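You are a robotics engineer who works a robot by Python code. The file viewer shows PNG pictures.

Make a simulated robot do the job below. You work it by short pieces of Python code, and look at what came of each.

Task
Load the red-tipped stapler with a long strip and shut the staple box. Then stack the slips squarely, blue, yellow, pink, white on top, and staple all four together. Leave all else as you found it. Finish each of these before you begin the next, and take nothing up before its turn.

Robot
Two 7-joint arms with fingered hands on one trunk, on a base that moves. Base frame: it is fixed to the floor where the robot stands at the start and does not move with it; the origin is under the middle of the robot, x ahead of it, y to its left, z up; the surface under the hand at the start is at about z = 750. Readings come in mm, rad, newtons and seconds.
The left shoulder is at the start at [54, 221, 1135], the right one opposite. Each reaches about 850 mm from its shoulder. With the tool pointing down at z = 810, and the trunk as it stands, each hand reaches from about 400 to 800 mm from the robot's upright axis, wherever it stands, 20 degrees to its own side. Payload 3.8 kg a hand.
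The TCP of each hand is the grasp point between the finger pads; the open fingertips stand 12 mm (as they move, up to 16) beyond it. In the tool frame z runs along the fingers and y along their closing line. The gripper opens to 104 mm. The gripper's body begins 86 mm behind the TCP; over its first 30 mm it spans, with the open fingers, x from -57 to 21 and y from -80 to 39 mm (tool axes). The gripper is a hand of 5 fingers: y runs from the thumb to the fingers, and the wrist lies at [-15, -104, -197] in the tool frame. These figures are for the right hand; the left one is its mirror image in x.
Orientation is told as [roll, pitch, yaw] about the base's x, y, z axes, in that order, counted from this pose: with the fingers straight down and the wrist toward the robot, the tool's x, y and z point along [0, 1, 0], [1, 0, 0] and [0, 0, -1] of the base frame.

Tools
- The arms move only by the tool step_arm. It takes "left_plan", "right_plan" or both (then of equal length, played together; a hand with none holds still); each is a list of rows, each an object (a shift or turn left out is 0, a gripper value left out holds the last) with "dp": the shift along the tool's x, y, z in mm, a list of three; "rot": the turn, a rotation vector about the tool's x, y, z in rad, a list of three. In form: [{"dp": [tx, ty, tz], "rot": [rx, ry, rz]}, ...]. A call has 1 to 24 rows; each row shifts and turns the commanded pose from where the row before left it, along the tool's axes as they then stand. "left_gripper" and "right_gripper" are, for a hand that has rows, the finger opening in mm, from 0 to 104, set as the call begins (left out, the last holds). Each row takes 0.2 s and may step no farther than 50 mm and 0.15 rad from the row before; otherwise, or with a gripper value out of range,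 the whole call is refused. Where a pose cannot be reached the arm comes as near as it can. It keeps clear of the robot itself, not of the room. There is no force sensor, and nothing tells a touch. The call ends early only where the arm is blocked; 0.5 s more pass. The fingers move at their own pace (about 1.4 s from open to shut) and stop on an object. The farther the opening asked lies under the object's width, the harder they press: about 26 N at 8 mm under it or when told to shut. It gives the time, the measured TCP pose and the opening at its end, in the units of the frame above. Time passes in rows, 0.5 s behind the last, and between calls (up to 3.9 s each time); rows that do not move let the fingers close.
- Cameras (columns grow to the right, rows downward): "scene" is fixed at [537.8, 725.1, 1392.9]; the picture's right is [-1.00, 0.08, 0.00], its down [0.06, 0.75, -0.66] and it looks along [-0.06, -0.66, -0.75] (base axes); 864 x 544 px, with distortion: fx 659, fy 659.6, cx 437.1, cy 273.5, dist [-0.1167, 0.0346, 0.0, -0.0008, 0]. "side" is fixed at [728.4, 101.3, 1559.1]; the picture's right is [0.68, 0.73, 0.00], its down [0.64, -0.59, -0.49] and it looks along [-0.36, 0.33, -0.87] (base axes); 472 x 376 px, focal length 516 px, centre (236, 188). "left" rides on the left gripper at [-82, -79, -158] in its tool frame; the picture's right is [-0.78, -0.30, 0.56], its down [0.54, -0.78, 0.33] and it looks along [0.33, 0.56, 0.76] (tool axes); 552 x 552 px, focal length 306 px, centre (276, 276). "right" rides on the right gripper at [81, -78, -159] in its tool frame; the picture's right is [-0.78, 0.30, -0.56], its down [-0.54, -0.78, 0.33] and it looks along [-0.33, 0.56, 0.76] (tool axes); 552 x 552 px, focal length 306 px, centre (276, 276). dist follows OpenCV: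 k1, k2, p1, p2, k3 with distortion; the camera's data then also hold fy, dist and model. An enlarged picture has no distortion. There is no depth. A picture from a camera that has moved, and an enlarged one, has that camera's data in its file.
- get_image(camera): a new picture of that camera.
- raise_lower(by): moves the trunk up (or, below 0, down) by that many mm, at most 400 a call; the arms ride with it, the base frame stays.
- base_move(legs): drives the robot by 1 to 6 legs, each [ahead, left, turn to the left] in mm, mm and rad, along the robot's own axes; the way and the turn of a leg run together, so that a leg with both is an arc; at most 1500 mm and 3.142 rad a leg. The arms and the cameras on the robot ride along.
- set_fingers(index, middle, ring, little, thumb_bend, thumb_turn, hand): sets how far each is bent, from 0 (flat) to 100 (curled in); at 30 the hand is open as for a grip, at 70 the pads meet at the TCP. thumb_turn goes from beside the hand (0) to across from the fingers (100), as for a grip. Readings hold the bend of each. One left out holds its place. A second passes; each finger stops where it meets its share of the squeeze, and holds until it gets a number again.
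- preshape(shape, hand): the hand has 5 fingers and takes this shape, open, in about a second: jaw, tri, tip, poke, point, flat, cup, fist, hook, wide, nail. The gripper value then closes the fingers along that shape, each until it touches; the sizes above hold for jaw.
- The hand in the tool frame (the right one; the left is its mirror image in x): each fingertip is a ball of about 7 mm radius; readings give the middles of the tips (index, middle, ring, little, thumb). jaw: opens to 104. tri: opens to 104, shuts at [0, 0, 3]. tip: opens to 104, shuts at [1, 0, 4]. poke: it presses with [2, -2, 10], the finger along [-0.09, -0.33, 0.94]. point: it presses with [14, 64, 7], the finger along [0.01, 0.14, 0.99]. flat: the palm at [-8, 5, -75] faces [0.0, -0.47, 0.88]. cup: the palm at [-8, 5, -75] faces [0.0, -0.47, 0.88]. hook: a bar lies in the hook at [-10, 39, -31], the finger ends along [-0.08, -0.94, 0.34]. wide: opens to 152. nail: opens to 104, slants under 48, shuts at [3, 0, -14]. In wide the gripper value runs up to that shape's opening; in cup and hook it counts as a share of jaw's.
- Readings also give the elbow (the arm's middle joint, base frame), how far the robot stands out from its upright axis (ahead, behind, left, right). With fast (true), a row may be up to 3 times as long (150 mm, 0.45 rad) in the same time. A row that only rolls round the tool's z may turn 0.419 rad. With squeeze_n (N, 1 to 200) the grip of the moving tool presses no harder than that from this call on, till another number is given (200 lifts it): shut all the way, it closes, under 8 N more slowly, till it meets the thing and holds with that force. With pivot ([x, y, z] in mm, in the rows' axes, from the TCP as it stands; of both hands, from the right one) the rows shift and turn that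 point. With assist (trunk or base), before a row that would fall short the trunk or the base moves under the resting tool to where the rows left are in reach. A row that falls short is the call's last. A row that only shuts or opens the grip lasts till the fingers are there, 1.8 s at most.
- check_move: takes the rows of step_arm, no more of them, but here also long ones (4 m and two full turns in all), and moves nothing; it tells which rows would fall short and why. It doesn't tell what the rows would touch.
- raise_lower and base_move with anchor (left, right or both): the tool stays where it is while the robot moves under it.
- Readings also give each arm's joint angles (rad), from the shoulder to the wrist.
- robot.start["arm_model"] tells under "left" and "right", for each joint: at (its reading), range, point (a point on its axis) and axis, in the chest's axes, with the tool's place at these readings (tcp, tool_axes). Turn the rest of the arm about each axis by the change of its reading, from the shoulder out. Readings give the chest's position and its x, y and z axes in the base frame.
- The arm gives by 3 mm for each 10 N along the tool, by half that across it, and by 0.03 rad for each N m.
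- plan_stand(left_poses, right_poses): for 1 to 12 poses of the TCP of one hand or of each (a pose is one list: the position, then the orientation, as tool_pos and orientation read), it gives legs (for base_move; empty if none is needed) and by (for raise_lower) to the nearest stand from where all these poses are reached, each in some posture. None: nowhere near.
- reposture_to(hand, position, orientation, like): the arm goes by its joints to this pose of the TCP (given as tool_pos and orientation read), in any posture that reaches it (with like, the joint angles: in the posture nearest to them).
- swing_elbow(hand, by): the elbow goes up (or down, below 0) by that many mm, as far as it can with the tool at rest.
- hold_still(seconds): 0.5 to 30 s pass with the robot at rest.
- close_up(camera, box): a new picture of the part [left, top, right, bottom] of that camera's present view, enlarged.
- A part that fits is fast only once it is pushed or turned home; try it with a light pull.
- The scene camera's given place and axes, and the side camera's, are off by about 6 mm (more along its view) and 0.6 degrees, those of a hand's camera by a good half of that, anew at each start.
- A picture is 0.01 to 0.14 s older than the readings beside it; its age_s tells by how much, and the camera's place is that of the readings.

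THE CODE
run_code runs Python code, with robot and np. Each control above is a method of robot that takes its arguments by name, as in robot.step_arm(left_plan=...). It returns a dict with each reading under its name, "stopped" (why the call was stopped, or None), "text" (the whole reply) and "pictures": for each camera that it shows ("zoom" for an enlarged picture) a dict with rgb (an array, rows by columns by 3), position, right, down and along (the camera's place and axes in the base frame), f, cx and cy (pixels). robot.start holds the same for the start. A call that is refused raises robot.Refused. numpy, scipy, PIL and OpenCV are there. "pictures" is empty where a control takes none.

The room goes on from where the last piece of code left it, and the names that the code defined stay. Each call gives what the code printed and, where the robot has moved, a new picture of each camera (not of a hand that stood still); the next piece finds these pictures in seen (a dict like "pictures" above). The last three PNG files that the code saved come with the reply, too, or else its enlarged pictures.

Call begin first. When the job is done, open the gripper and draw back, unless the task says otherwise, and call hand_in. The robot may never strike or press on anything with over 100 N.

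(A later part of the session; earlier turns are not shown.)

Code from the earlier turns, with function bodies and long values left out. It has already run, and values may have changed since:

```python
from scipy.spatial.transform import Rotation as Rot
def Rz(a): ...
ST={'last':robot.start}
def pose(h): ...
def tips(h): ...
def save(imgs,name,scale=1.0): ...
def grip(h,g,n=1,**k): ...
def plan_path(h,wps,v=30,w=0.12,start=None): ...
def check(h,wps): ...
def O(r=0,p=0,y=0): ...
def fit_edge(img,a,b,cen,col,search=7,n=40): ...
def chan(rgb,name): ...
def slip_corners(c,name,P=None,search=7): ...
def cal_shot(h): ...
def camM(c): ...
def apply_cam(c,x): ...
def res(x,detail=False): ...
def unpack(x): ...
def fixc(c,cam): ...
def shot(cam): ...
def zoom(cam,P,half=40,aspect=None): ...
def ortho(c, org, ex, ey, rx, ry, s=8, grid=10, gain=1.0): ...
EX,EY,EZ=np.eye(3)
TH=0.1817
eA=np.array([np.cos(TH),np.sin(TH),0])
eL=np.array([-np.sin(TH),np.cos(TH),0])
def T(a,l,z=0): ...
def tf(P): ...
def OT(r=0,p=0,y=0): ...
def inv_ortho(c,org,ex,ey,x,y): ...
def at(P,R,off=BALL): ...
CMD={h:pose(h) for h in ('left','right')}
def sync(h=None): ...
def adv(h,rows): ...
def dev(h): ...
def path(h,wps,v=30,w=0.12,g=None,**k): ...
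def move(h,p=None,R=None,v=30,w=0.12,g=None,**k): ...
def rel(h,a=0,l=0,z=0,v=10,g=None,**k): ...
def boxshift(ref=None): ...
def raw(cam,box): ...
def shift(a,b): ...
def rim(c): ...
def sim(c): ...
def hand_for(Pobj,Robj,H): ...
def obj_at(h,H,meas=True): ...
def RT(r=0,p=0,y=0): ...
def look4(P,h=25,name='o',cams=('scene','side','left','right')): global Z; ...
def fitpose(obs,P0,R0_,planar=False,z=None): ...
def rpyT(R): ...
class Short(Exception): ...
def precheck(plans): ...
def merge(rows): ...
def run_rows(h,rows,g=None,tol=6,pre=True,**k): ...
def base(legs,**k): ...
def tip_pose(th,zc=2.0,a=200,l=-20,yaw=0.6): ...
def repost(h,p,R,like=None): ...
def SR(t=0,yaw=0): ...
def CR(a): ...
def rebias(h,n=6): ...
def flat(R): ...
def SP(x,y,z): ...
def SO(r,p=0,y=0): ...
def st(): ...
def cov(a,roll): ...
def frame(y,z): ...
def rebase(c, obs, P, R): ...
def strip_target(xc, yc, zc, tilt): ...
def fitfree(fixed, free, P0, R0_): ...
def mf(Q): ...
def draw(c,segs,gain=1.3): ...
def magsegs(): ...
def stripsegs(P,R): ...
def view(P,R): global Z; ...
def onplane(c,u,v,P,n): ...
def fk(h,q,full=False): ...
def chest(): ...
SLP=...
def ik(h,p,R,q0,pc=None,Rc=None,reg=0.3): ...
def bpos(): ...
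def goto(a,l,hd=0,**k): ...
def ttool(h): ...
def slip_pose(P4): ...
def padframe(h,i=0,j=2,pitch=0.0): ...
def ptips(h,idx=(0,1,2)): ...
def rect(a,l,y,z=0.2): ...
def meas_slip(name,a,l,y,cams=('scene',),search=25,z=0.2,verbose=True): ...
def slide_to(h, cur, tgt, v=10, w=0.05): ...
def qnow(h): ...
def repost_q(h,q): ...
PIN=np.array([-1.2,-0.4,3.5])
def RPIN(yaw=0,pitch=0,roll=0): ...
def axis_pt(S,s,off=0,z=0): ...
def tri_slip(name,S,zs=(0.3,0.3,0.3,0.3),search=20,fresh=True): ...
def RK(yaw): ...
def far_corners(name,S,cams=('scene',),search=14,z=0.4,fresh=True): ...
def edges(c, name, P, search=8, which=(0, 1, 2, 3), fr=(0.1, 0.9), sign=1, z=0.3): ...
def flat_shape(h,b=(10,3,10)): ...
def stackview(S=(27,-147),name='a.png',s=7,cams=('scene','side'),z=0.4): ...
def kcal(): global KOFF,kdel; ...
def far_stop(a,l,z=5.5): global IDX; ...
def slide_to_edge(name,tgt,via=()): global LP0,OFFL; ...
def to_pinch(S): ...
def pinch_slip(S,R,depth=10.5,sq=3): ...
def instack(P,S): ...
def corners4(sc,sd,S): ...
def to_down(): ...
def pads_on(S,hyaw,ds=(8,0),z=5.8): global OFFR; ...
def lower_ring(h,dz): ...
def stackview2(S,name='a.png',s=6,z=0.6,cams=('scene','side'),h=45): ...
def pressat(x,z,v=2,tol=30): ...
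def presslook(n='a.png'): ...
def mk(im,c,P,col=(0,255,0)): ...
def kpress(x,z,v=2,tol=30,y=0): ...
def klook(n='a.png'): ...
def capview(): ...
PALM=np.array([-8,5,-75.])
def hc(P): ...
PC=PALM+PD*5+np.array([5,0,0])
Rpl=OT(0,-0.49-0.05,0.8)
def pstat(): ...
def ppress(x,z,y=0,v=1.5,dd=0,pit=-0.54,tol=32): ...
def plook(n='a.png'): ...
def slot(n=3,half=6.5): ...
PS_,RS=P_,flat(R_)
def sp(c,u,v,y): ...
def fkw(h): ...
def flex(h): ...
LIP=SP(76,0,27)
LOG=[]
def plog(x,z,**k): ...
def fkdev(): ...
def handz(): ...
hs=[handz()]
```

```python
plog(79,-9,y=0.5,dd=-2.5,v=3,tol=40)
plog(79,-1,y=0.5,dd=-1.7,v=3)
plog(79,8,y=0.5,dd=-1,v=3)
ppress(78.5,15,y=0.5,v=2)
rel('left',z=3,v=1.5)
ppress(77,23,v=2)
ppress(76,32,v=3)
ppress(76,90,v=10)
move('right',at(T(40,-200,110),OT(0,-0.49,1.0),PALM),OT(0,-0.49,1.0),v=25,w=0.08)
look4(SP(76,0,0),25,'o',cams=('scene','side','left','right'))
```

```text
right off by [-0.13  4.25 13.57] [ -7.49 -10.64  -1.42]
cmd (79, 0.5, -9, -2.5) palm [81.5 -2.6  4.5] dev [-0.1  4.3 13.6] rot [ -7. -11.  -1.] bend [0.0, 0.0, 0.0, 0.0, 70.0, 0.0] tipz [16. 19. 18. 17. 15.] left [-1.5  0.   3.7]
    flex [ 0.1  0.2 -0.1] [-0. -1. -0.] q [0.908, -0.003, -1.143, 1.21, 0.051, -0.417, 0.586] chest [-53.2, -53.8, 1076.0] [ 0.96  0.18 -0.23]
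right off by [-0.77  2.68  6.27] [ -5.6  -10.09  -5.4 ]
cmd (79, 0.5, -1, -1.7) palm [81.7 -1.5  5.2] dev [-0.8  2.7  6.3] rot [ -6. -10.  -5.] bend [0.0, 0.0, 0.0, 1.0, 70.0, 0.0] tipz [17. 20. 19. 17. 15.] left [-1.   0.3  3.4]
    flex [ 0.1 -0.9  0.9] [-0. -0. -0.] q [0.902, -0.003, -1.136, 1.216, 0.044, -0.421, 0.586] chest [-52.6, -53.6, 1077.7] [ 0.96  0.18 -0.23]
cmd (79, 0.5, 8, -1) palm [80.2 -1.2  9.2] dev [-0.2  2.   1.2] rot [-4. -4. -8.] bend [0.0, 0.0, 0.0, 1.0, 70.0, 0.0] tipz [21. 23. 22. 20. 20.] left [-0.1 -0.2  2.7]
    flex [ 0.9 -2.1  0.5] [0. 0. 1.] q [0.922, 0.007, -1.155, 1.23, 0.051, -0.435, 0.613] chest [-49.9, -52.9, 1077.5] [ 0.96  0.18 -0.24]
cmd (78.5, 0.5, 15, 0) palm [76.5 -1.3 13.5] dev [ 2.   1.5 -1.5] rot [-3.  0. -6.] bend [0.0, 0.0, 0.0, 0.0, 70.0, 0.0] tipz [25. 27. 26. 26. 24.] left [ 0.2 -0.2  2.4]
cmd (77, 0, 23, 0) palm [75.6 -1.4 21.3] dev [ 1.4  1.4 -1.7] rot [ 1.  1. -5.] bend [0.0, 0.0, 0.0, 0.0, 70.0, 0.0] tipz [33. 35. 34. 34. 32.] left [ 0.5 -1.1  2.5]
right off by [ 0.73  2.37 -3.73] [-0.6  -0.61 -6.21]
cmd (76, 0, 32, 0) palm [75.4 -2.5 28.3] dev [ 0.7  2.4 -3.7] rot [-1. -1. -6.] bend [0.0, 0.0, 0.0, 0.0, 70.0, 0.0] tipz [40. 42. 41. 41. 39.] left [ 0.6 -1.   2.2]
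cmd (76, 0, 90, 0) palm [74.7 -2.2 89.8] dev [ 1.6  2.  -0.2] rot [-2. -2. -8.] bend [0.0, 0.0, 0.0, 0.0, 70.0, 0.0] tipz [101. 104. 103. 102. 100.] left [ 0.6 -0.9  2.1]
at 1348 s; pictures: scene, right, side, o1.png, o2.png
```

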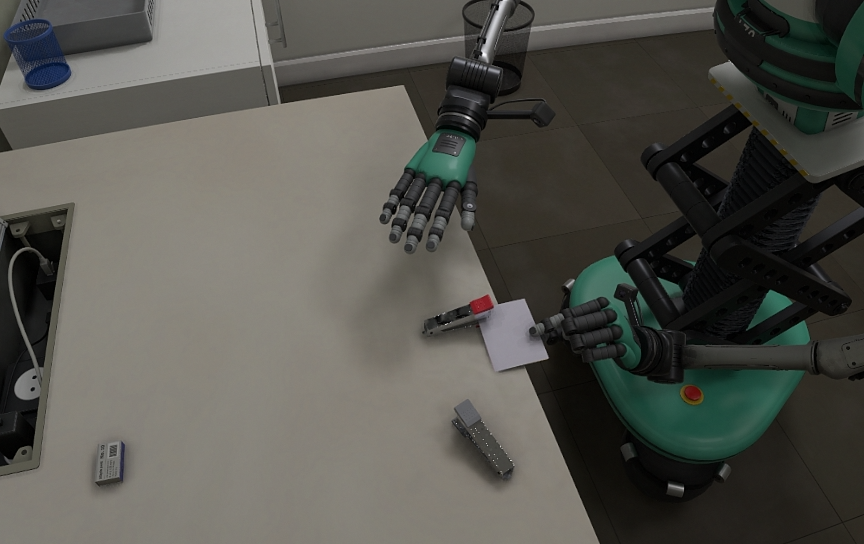

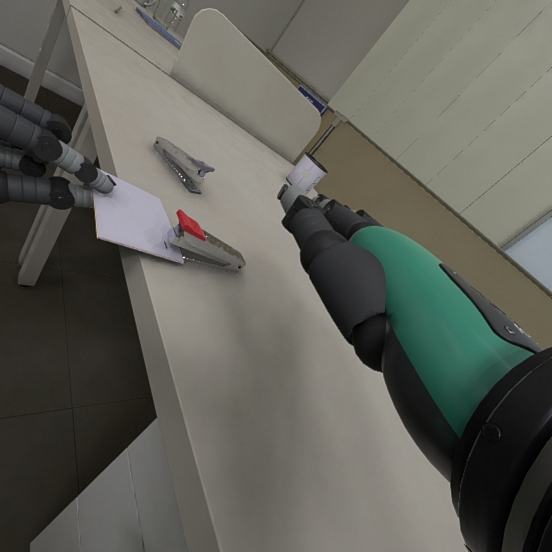

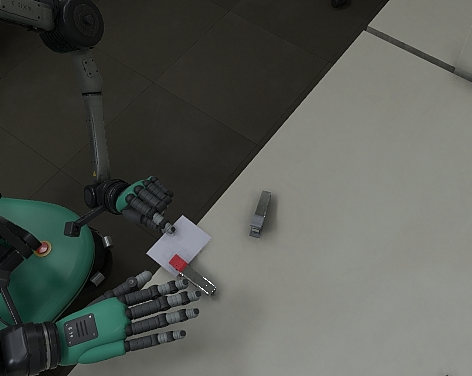

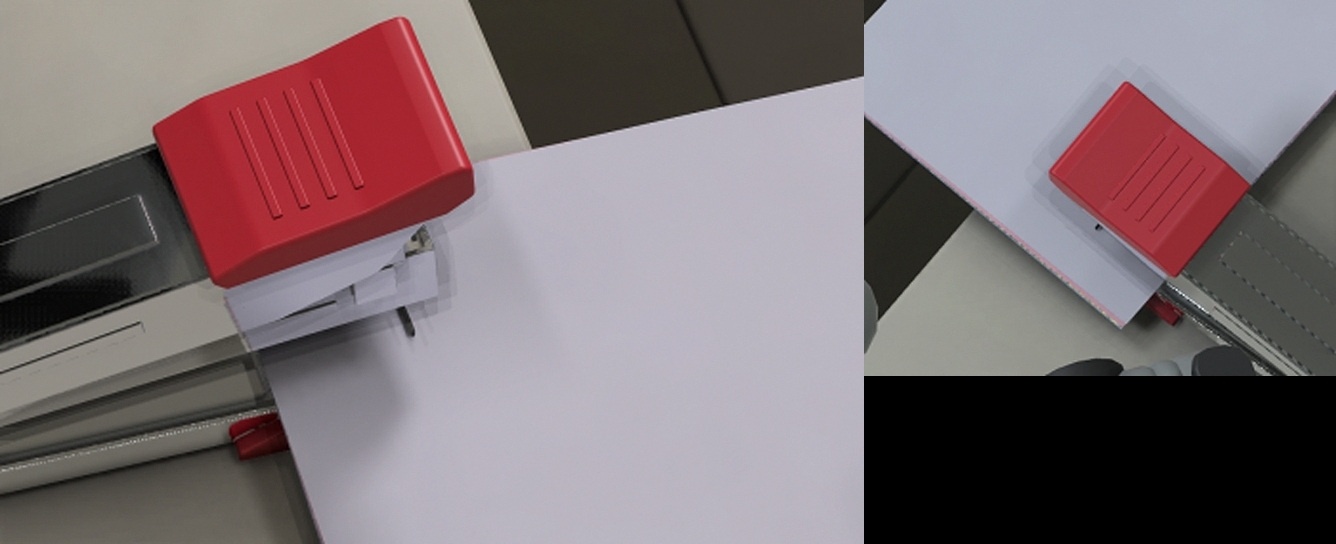

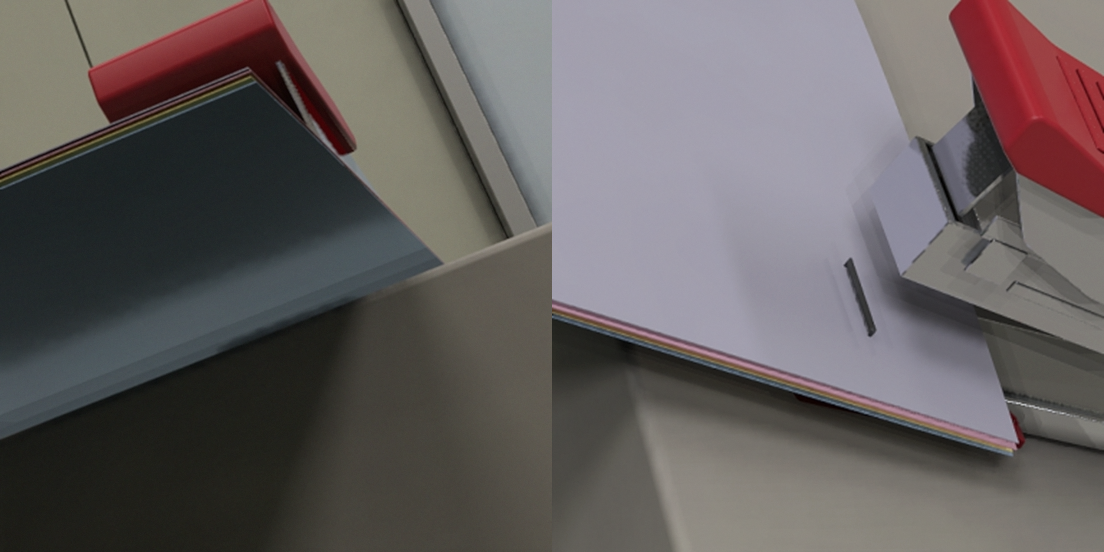

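```python
SITE=SP(74.3,0,-2)
rel('left',a=-28,v=2.5)
rel('left',z=25,a=-10,v=5)
site=SITE-38*eA+EZ*23
c=zoom('left',site,18,1.0);c2=zoom('right',site,22,1.0)
save([np.clip((c['rgb']/255.)**0.6*380,0,255),np.clip(c2['rgb']*1.2,0,255)],'a.png')
look4(site+eL*30-eA*20,60,'o',cams=('scene','side'))
```

```text
at 1352 s; pictures: scene, left, side, a.png, o1.png
```

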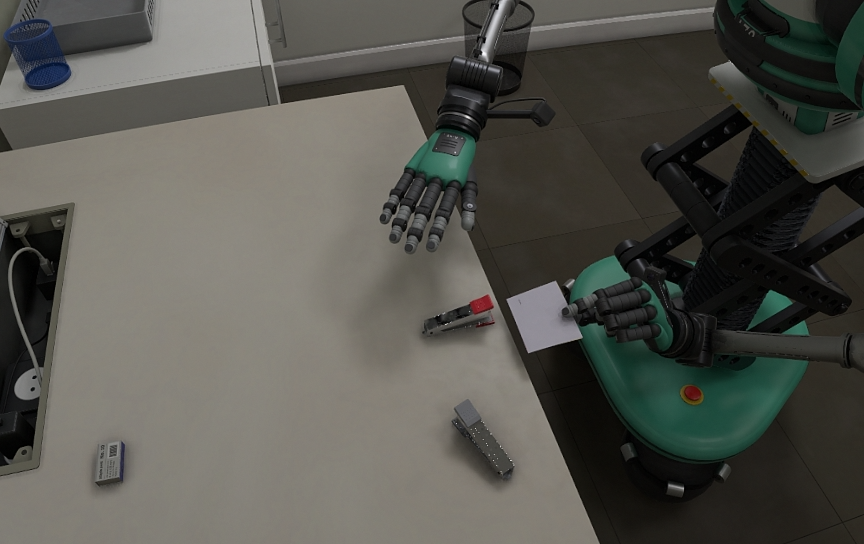

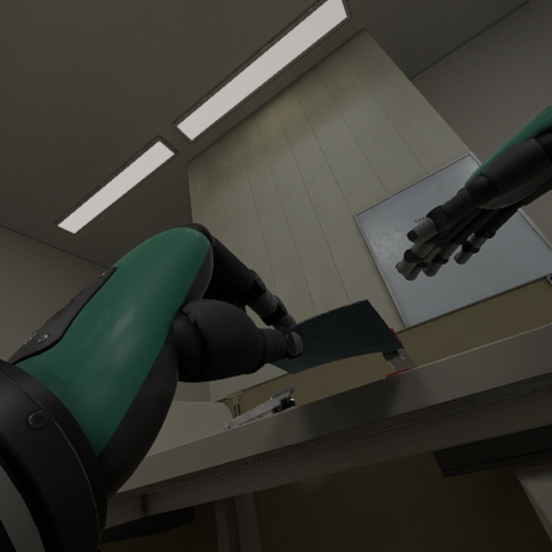

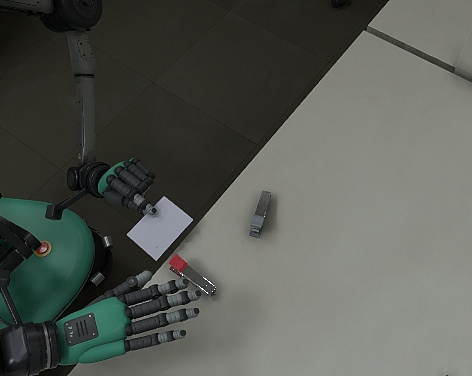

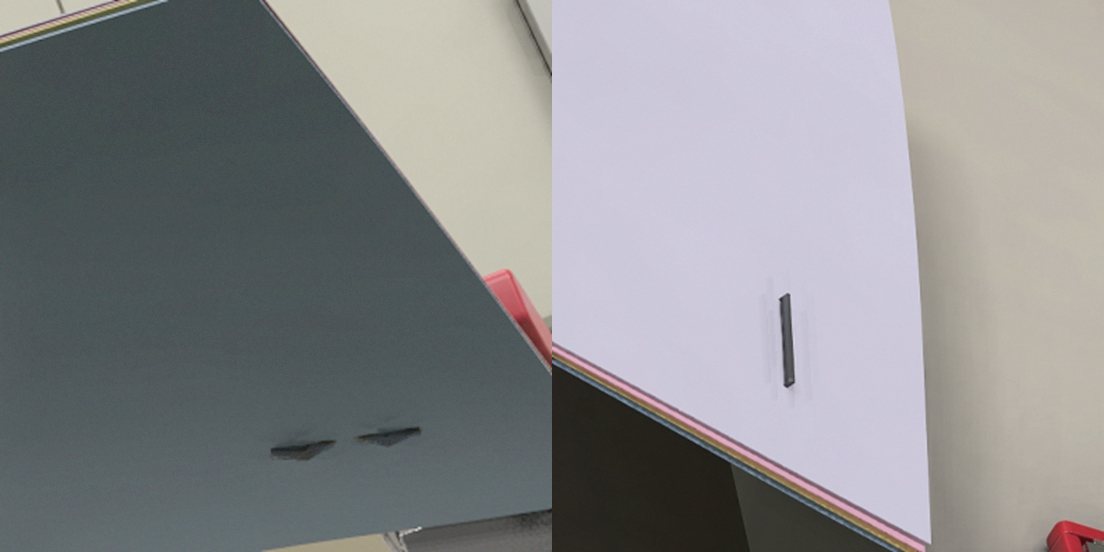

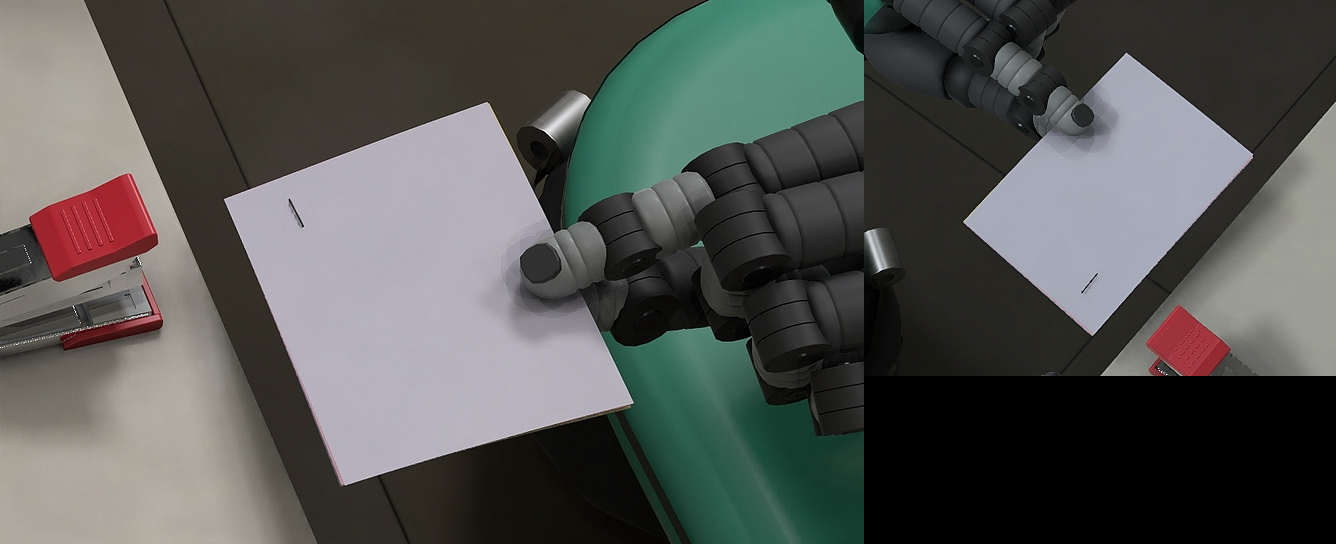

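```python
for k in SLP: print(k,np.round(slip_pose(SLP[k]),2))
save([np.clip(robot.start['pictures']['scene']['rgb']*1.3,0,255),np.clip(robot.start['pictures']['side']['rgb']*1.2,0,255)],'a.png')
print(bpos(),PIN)
```

```text
blue [ 321.27 -276.65   -0.08]
yellow [119.2  142.74   0.08]
white [219.3  276.81  -0.05]
pink [137.91 443.11  -0.07]
(np.float64(-544.5649169710437), np.float64(-263.39693387128625), 0.0022999999999999965) [-1.2 -0.4  3.5]
at 1352 s; pictures: a.png
```

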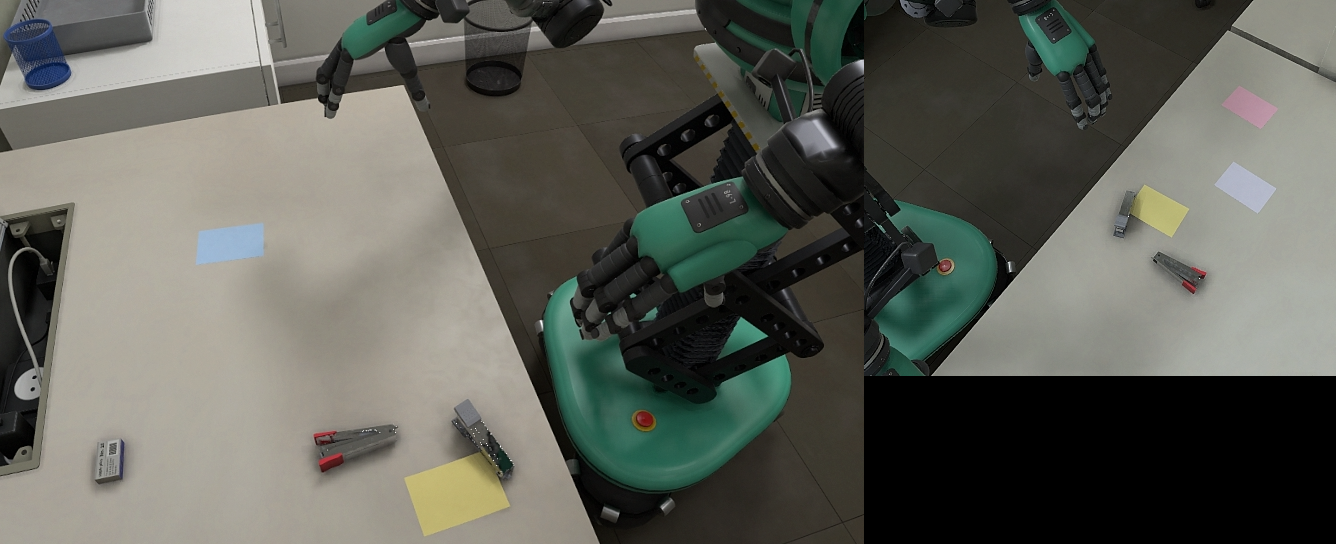

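```python
Rn=OT(0,0,1.25)
move('right',T(40,-330,120),Rn,v=25,w=0.08)
flat_shape('right',(16,0,0))
pl,Rl=CMD['left'];print(tf(pl+Rl@PIN),dev('left'))
move('left',at(T(-60,-144,30),Rl,PIN),Rl,v=8)
move('left',at(T(-14,-144,26),Rl,PIN),Rl,v=5)
move('left',at(T(-13,-144,9),Rl,PIN),Rl,v=2.5);ptips('left',(0,4))
look4(T(15,-150,5),60,'o',cams=('scene','side','left'))
```

```text
[[8.8, 77.6, -6.5], [-10.9, 106.4, -20.4], [-32.4, 98.0, -24.3], [-54.9, 75.4, -36.4], [99.3, -43.4, -54.4]] [16.0, 0.0, 0.0, 0.0, 35.0, 21.0]
[-64.22 -20.08  27.7 ] (array([ 0.45, -0.67,  2.75]), array([ 6.71,  6.23, -0.09]))
left off by [ 2.79 -1.3   1.75] [ 6.71  6.23 -0.09]
left tips [[-10.2, -144.0, 18.9], [-11.5, -142.1, 5.7]] bend [65.0, 97.0, 99.0, 100.0, 70.0, 100.0] dev [ 1.  -0.2  1. ]
at 1368 s; pictures: scene, right, left, side, o1.png, o2.png
```

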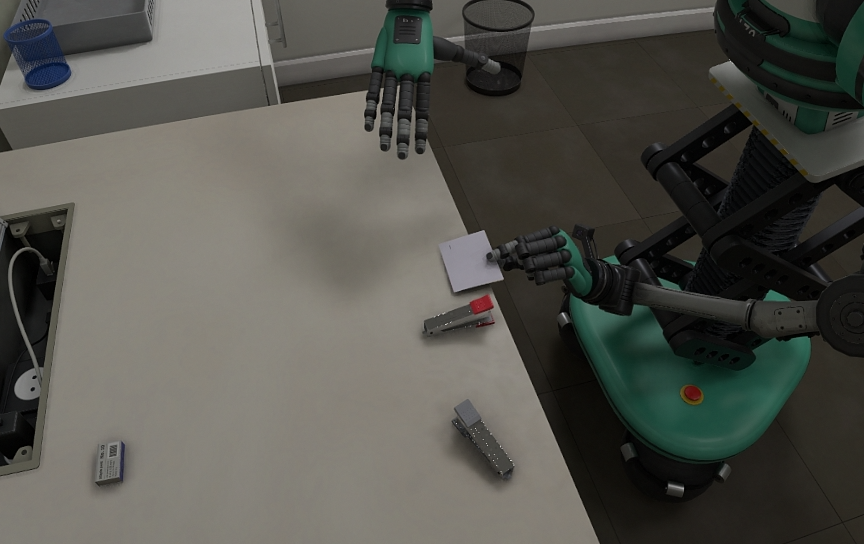

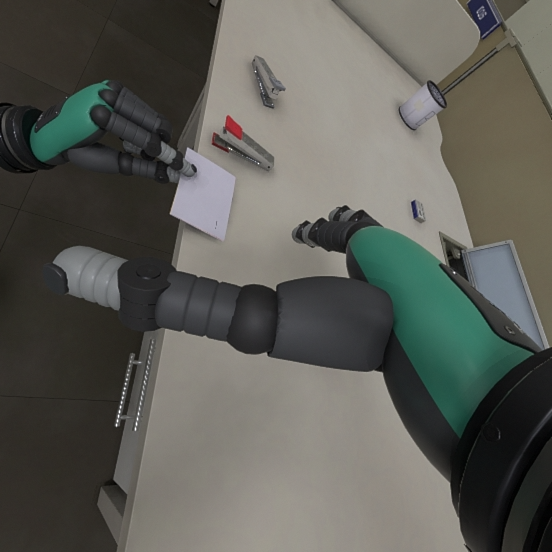

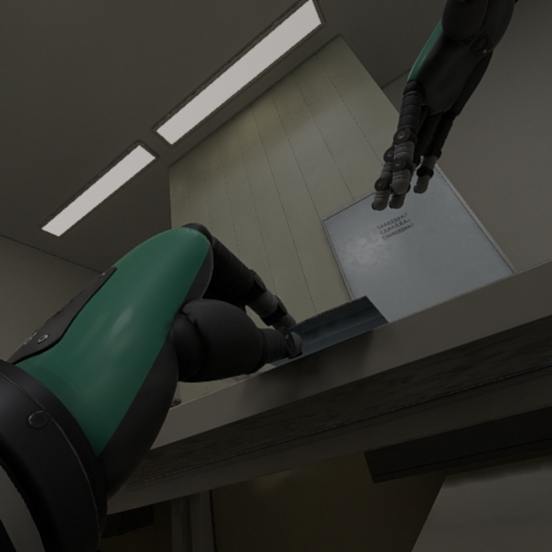

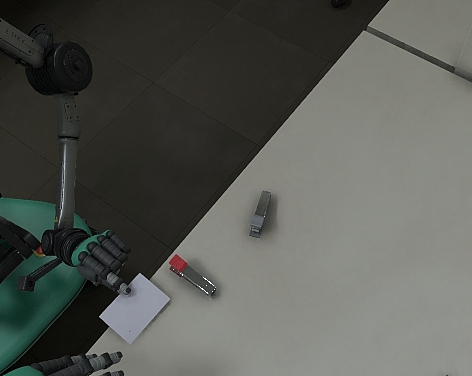

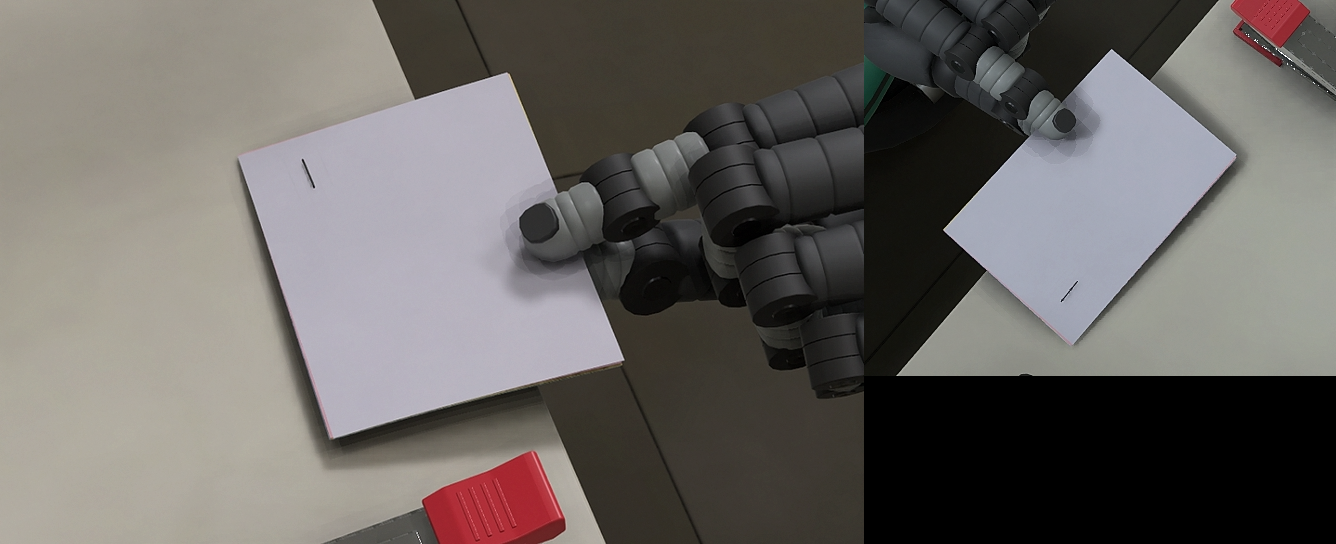

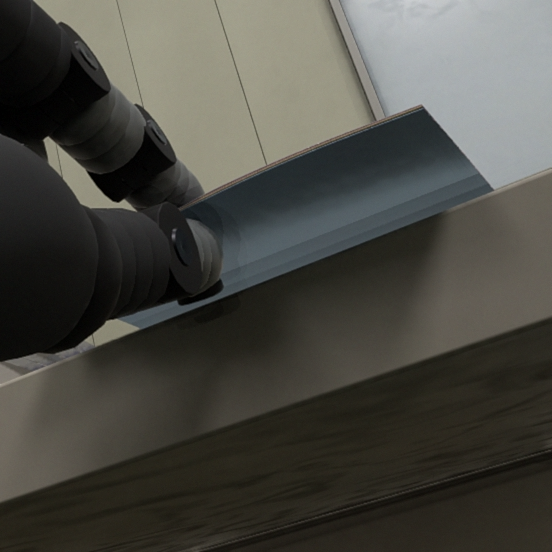

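```python
rel('left',z=-9.8,a=-0.5,v=2);ptips('left',(0,4))
IDR=ttool('right')[0];Pn=T(22,-154,0)
path('right',[(at(Pn+[0,0,90],Rn,IDR),Rn),(at(Pn+[0,0,28],Rn,IDR),Rn)],v=25,w=0.08)
rebias('right',4);IDR=ttool('right')[0]
for z in (13,9.8,7.3):
    move('right',at(Pn+[0,0,z],Rn,IDR),Rn,v=2);ptips('right',(0,1))
look4(T(15,-150,5),58,'o',cams=('scene','right'))
```

```text
left tips [[-11.8, -144.4, 10.8], [-13.1, -142.5, -2.4]] bend [65.0, 97.0, 99.0, 100.0, 70.0, 100.0] dev [-0.1 -0.7  2.7]
rebias right [-0.21  2.47 -2.17]
right tips [[22.2, -154.4, 13.3], [49.9, -133.3, 27.3]] bend [16.0, 0.0, 0.0, 0.0, 35.0, 21.0] dev [ 0.2 -0.3  0.1]
right tips [[21.3, -154.7, 10.3], [49.1, -133.6, 24.2]] bend [16.0, 0.0, 0.0, 0.0, 35.0, 21.0] dev [-0.7 -0.7  0.4]
right tips [[22.1, -154.8, 7.7], [49.9, -133.7, 21.7]] bend [16.0, 0.0, 0.0, 0.0, 35.0, 21.0] dev [ 0.1 -0.7  0.2]
at 1377 s; pictures: scene, right, left, side, o1.png
```

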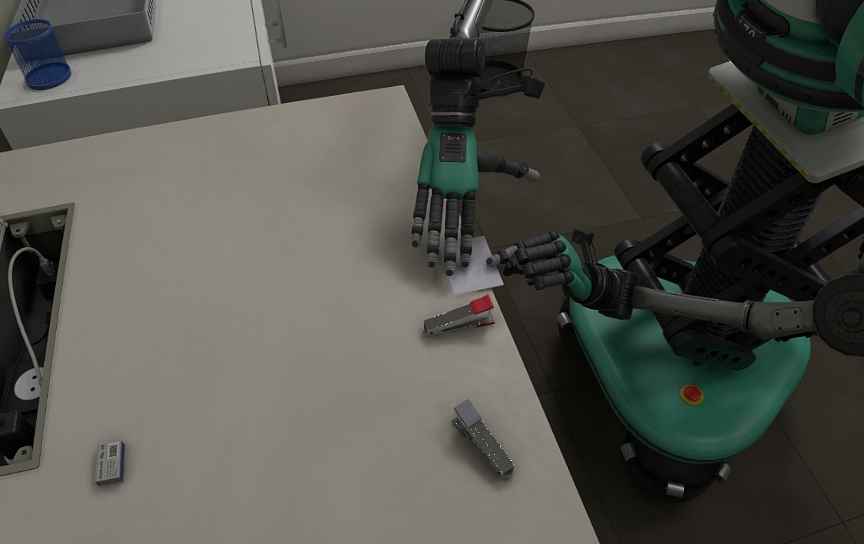

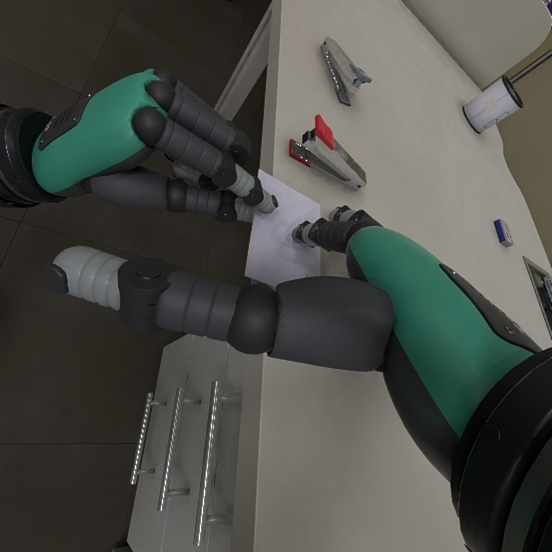

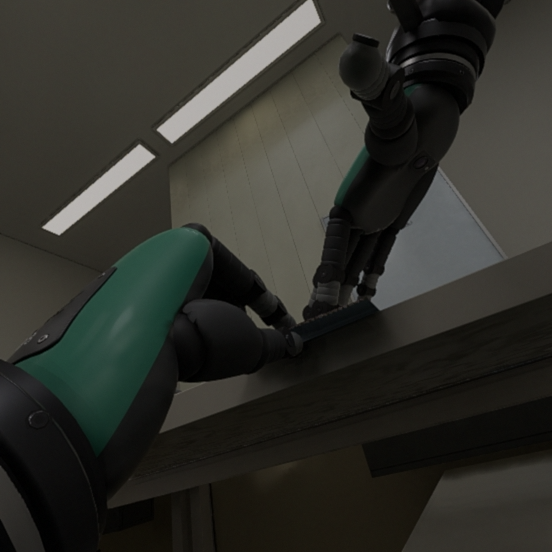

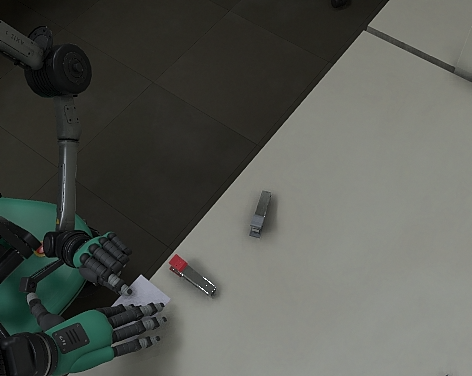

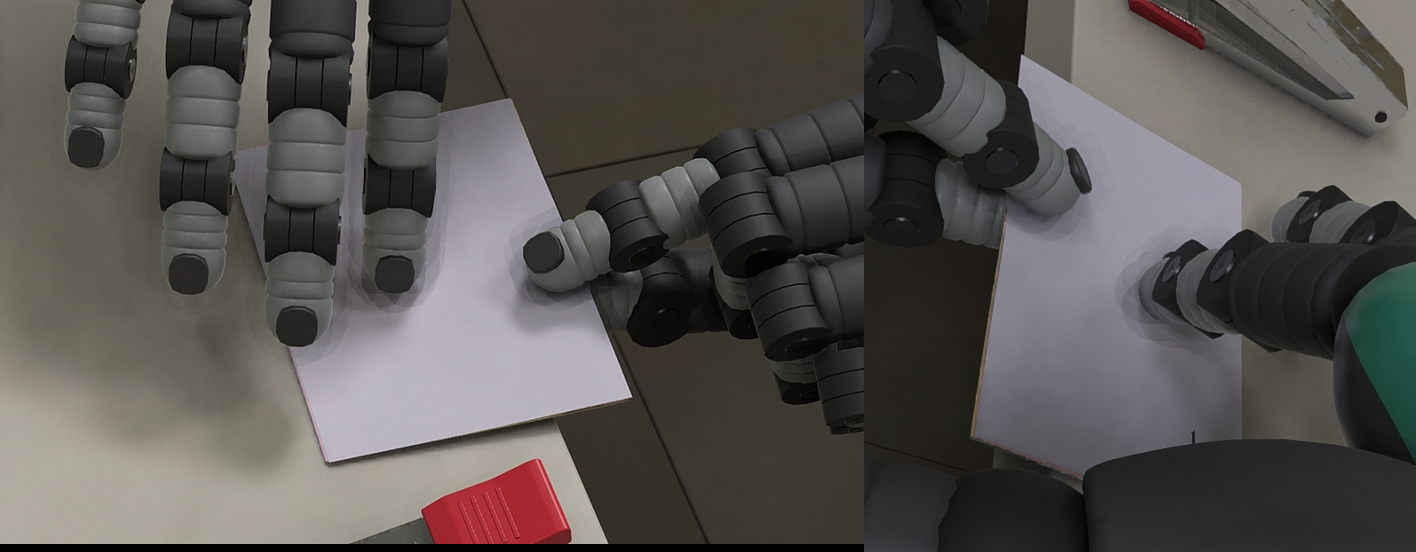

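```python
rel('right',z=-1.5,v=1);ptips('right',(0,))
grip('left',12,5,squeeze_n=3);ptips('left',(0,4))
rel('left',a=-16,z=1,v=3)
rel('left',a=-45,v=8)
print(check('right',[(CMD['right'][0]+eA*62,CMD['right'][1])])[:100])
rel('right',a=20,v=3);ptips('right',(0,))
look4(T(35,-150,2),58,'o',cams=('scene','right'))
```

```text
right tips [[22.2, -152.6, 7.0]] bend [16.0, 0.0, 0.0, 0.0, 35.0, 21.0] dev [0.2 1.4 1. ]
left tips [[-11.2, -142.1, 15.1], [-12.9, -144.3, -11.9]] bend [65.0, 93.0, 95.0, 96.0, 66.0, 100.0] dev [1.8 0.1 2.3]
every row is in reach
right fingertips at the last pose, as now bent (base frame): [[510.0, 159.0, 7
right tips [[41.6, -152.6, 7.4]] bend [15.0, 0.0, 0.0, 0.0, 35.0, 21.0] dev [-0.9 -0.1 -0.3]
at 1384 s; pictures: scene, right, left, side, o1.png
```

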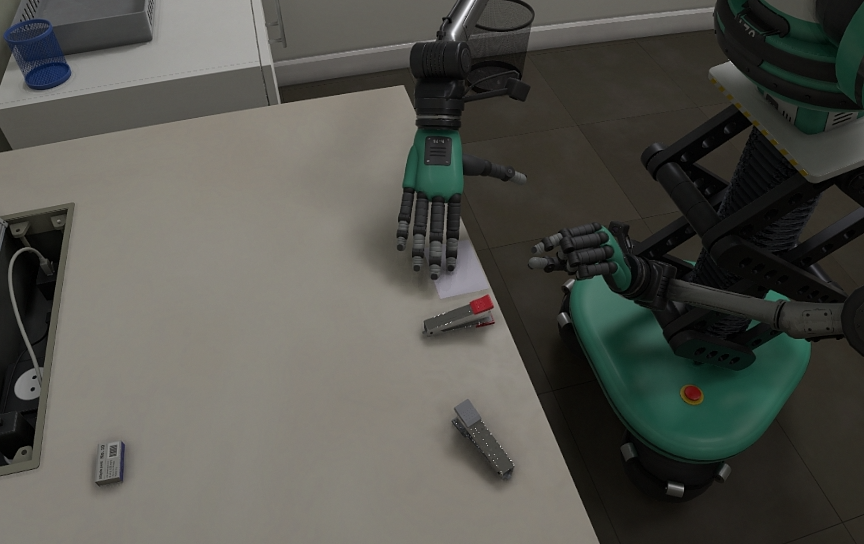

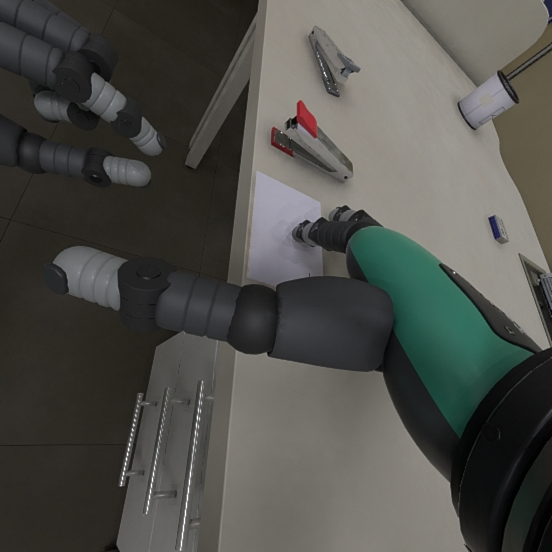

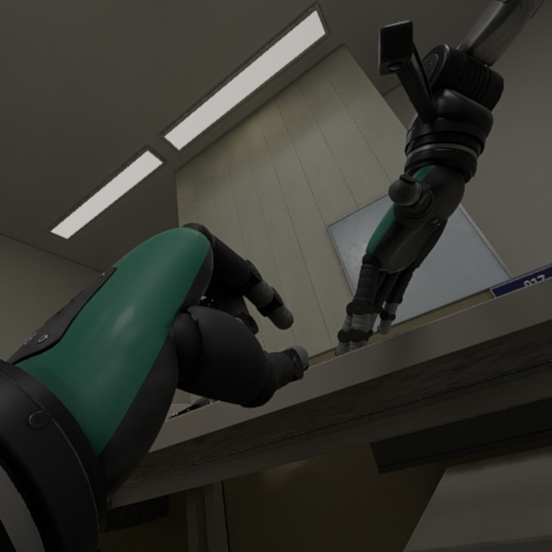

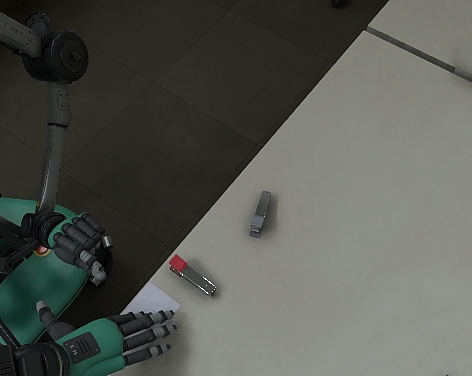

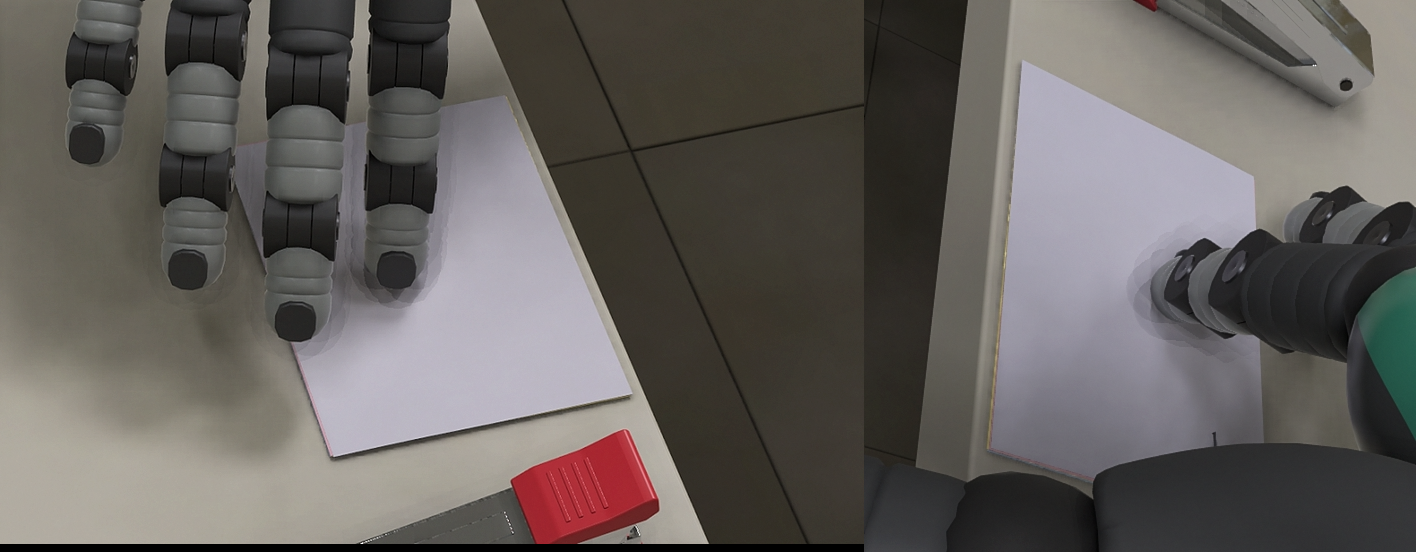

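```python
rel('right',a=42,l=-6,v=3);ptips('right',(0,))
rel('right',z=10,v=2);rel('right',z=70,v=15)
move('right',T(-40,-330,120),OT(0,0,0.8),v=25,w=0.1)
stackview2((76,-158))
```

```text
right tips [[84.3, -158.5, 7.5]] bend [15.0, 0.0, 0.0, 0.0, 35.0, 21.0] dev [-0.2  0.  -0.2]
at 1392 s; pictures: scene, right, side, a.png
```

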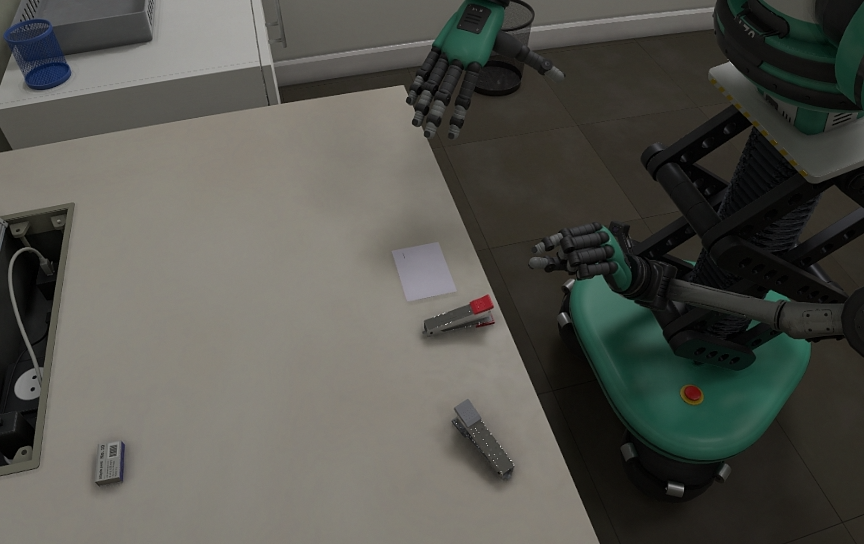

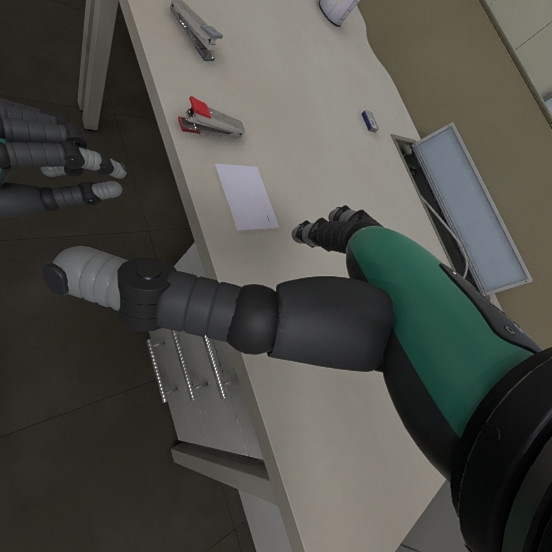

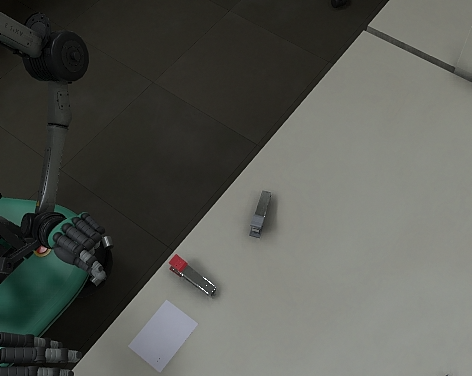

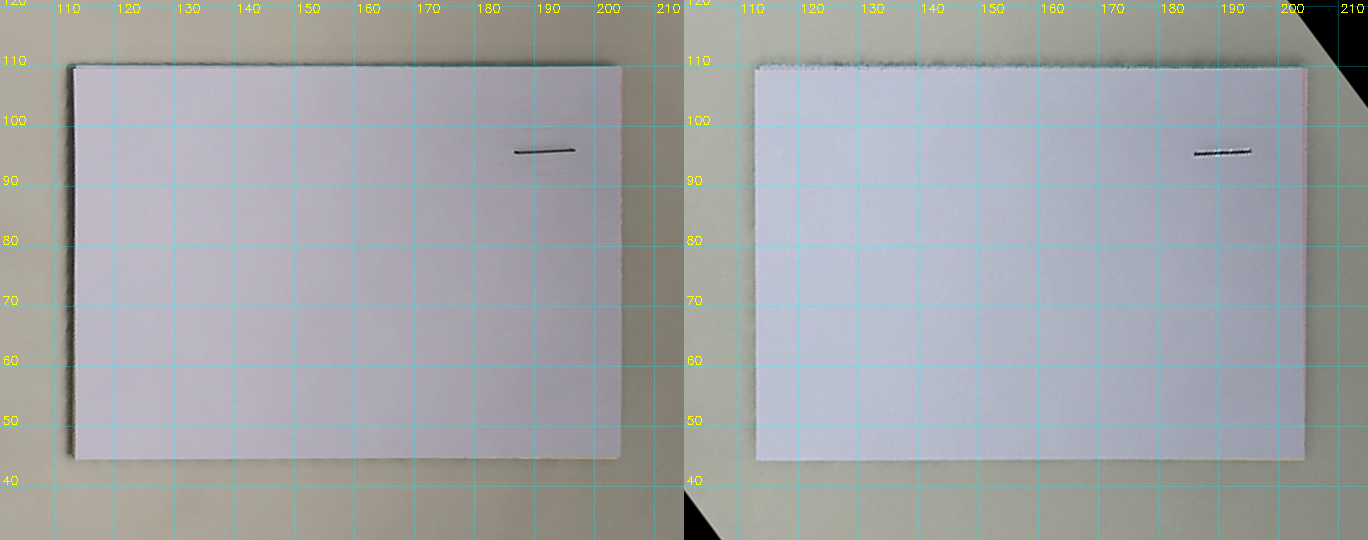

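```python
rel('left',z=60,v=15)
move('right',T(-30,-420,150),OT(0,0,0.4),v=25,w=0.1)
goto(-575,-262)
run_rows('left',[{'dp':[0,0,0]}],squeeze_n=20);grip('left',36,6,squeeze_n=10)
to_down()
```

```text
base at [-574.77 -260.69    0.  ]
left [372.8, 266.6, 885.5] [-0.003, -0.002, -0.074] gap 34.6 tip [56.0, 93.0, 95.0, 96.0, 57.0, 100.0] q [1.255, 1.189, -0.908, 2.056, 1.131, -1.23, 0.553] elb [-14.1, 448.3, 1014.4]
base [-118.7, -64.7, 0.182] chest [-78.3, -55.1, 1077.1] t 1405.2
at 1405 s; pictures: scene, right, left, side
```

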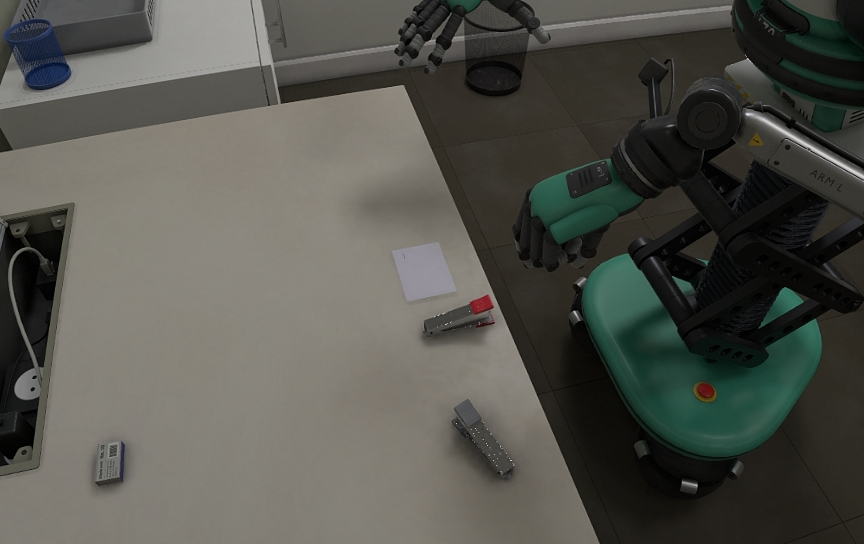

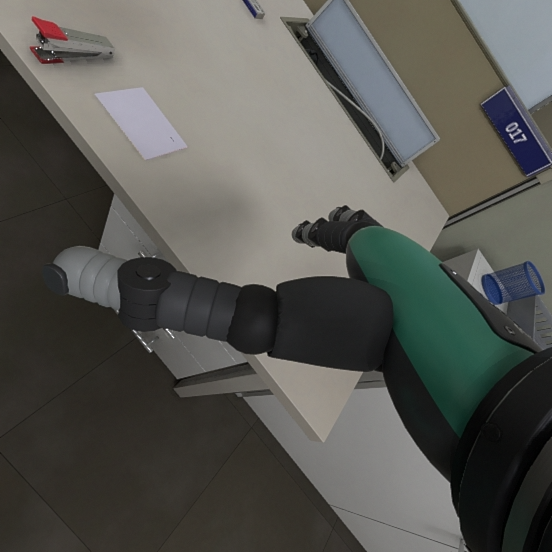

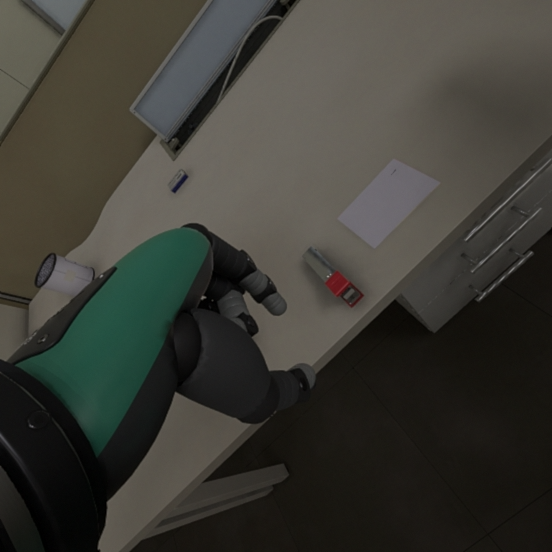

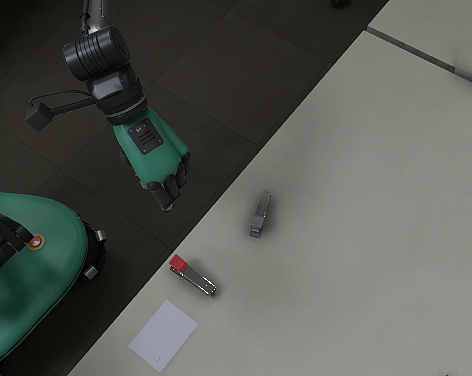

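```python
goto(-490,-170)
move('left',T(-10,120,150),OT(0,0,-0.3),v=25)
look4(SP(40,0,10),52,'o',cams=('scene','side'))
Zs=dict(Z)
G=SP(38,0,11.3);ys=-np.pi/2
for yend,l_ in [(1.57,66),(1.3,66),(1.0,66),(0.0,66)]:
    wp=[(at(G+EZ*60,OT(0,0,ys)),OT(0,0,ys)),(at(G,OT(0,0,ys)),OT(0,0,ys)),(at(T(150,-30,60),OT(0,0,0)),OT(0,0,0)),(at(T(207,l_,40),OT(0,0,yend)),OT(0,0,yend)),(at(T(207,l_,20),OT(0,0,yend)),OT(0,0,yend))]
    print(yend,check('left',wp)[:230].split('\n')[0])
```

```text
base at [-489.11 -169.07    0.01]
1.57 every row is in reach
1.3 every row is in reach
1.0 every row is in reach
0.0 every row is in reach
at 1408 s; pictures: scene, right, left, side, o1.png
```

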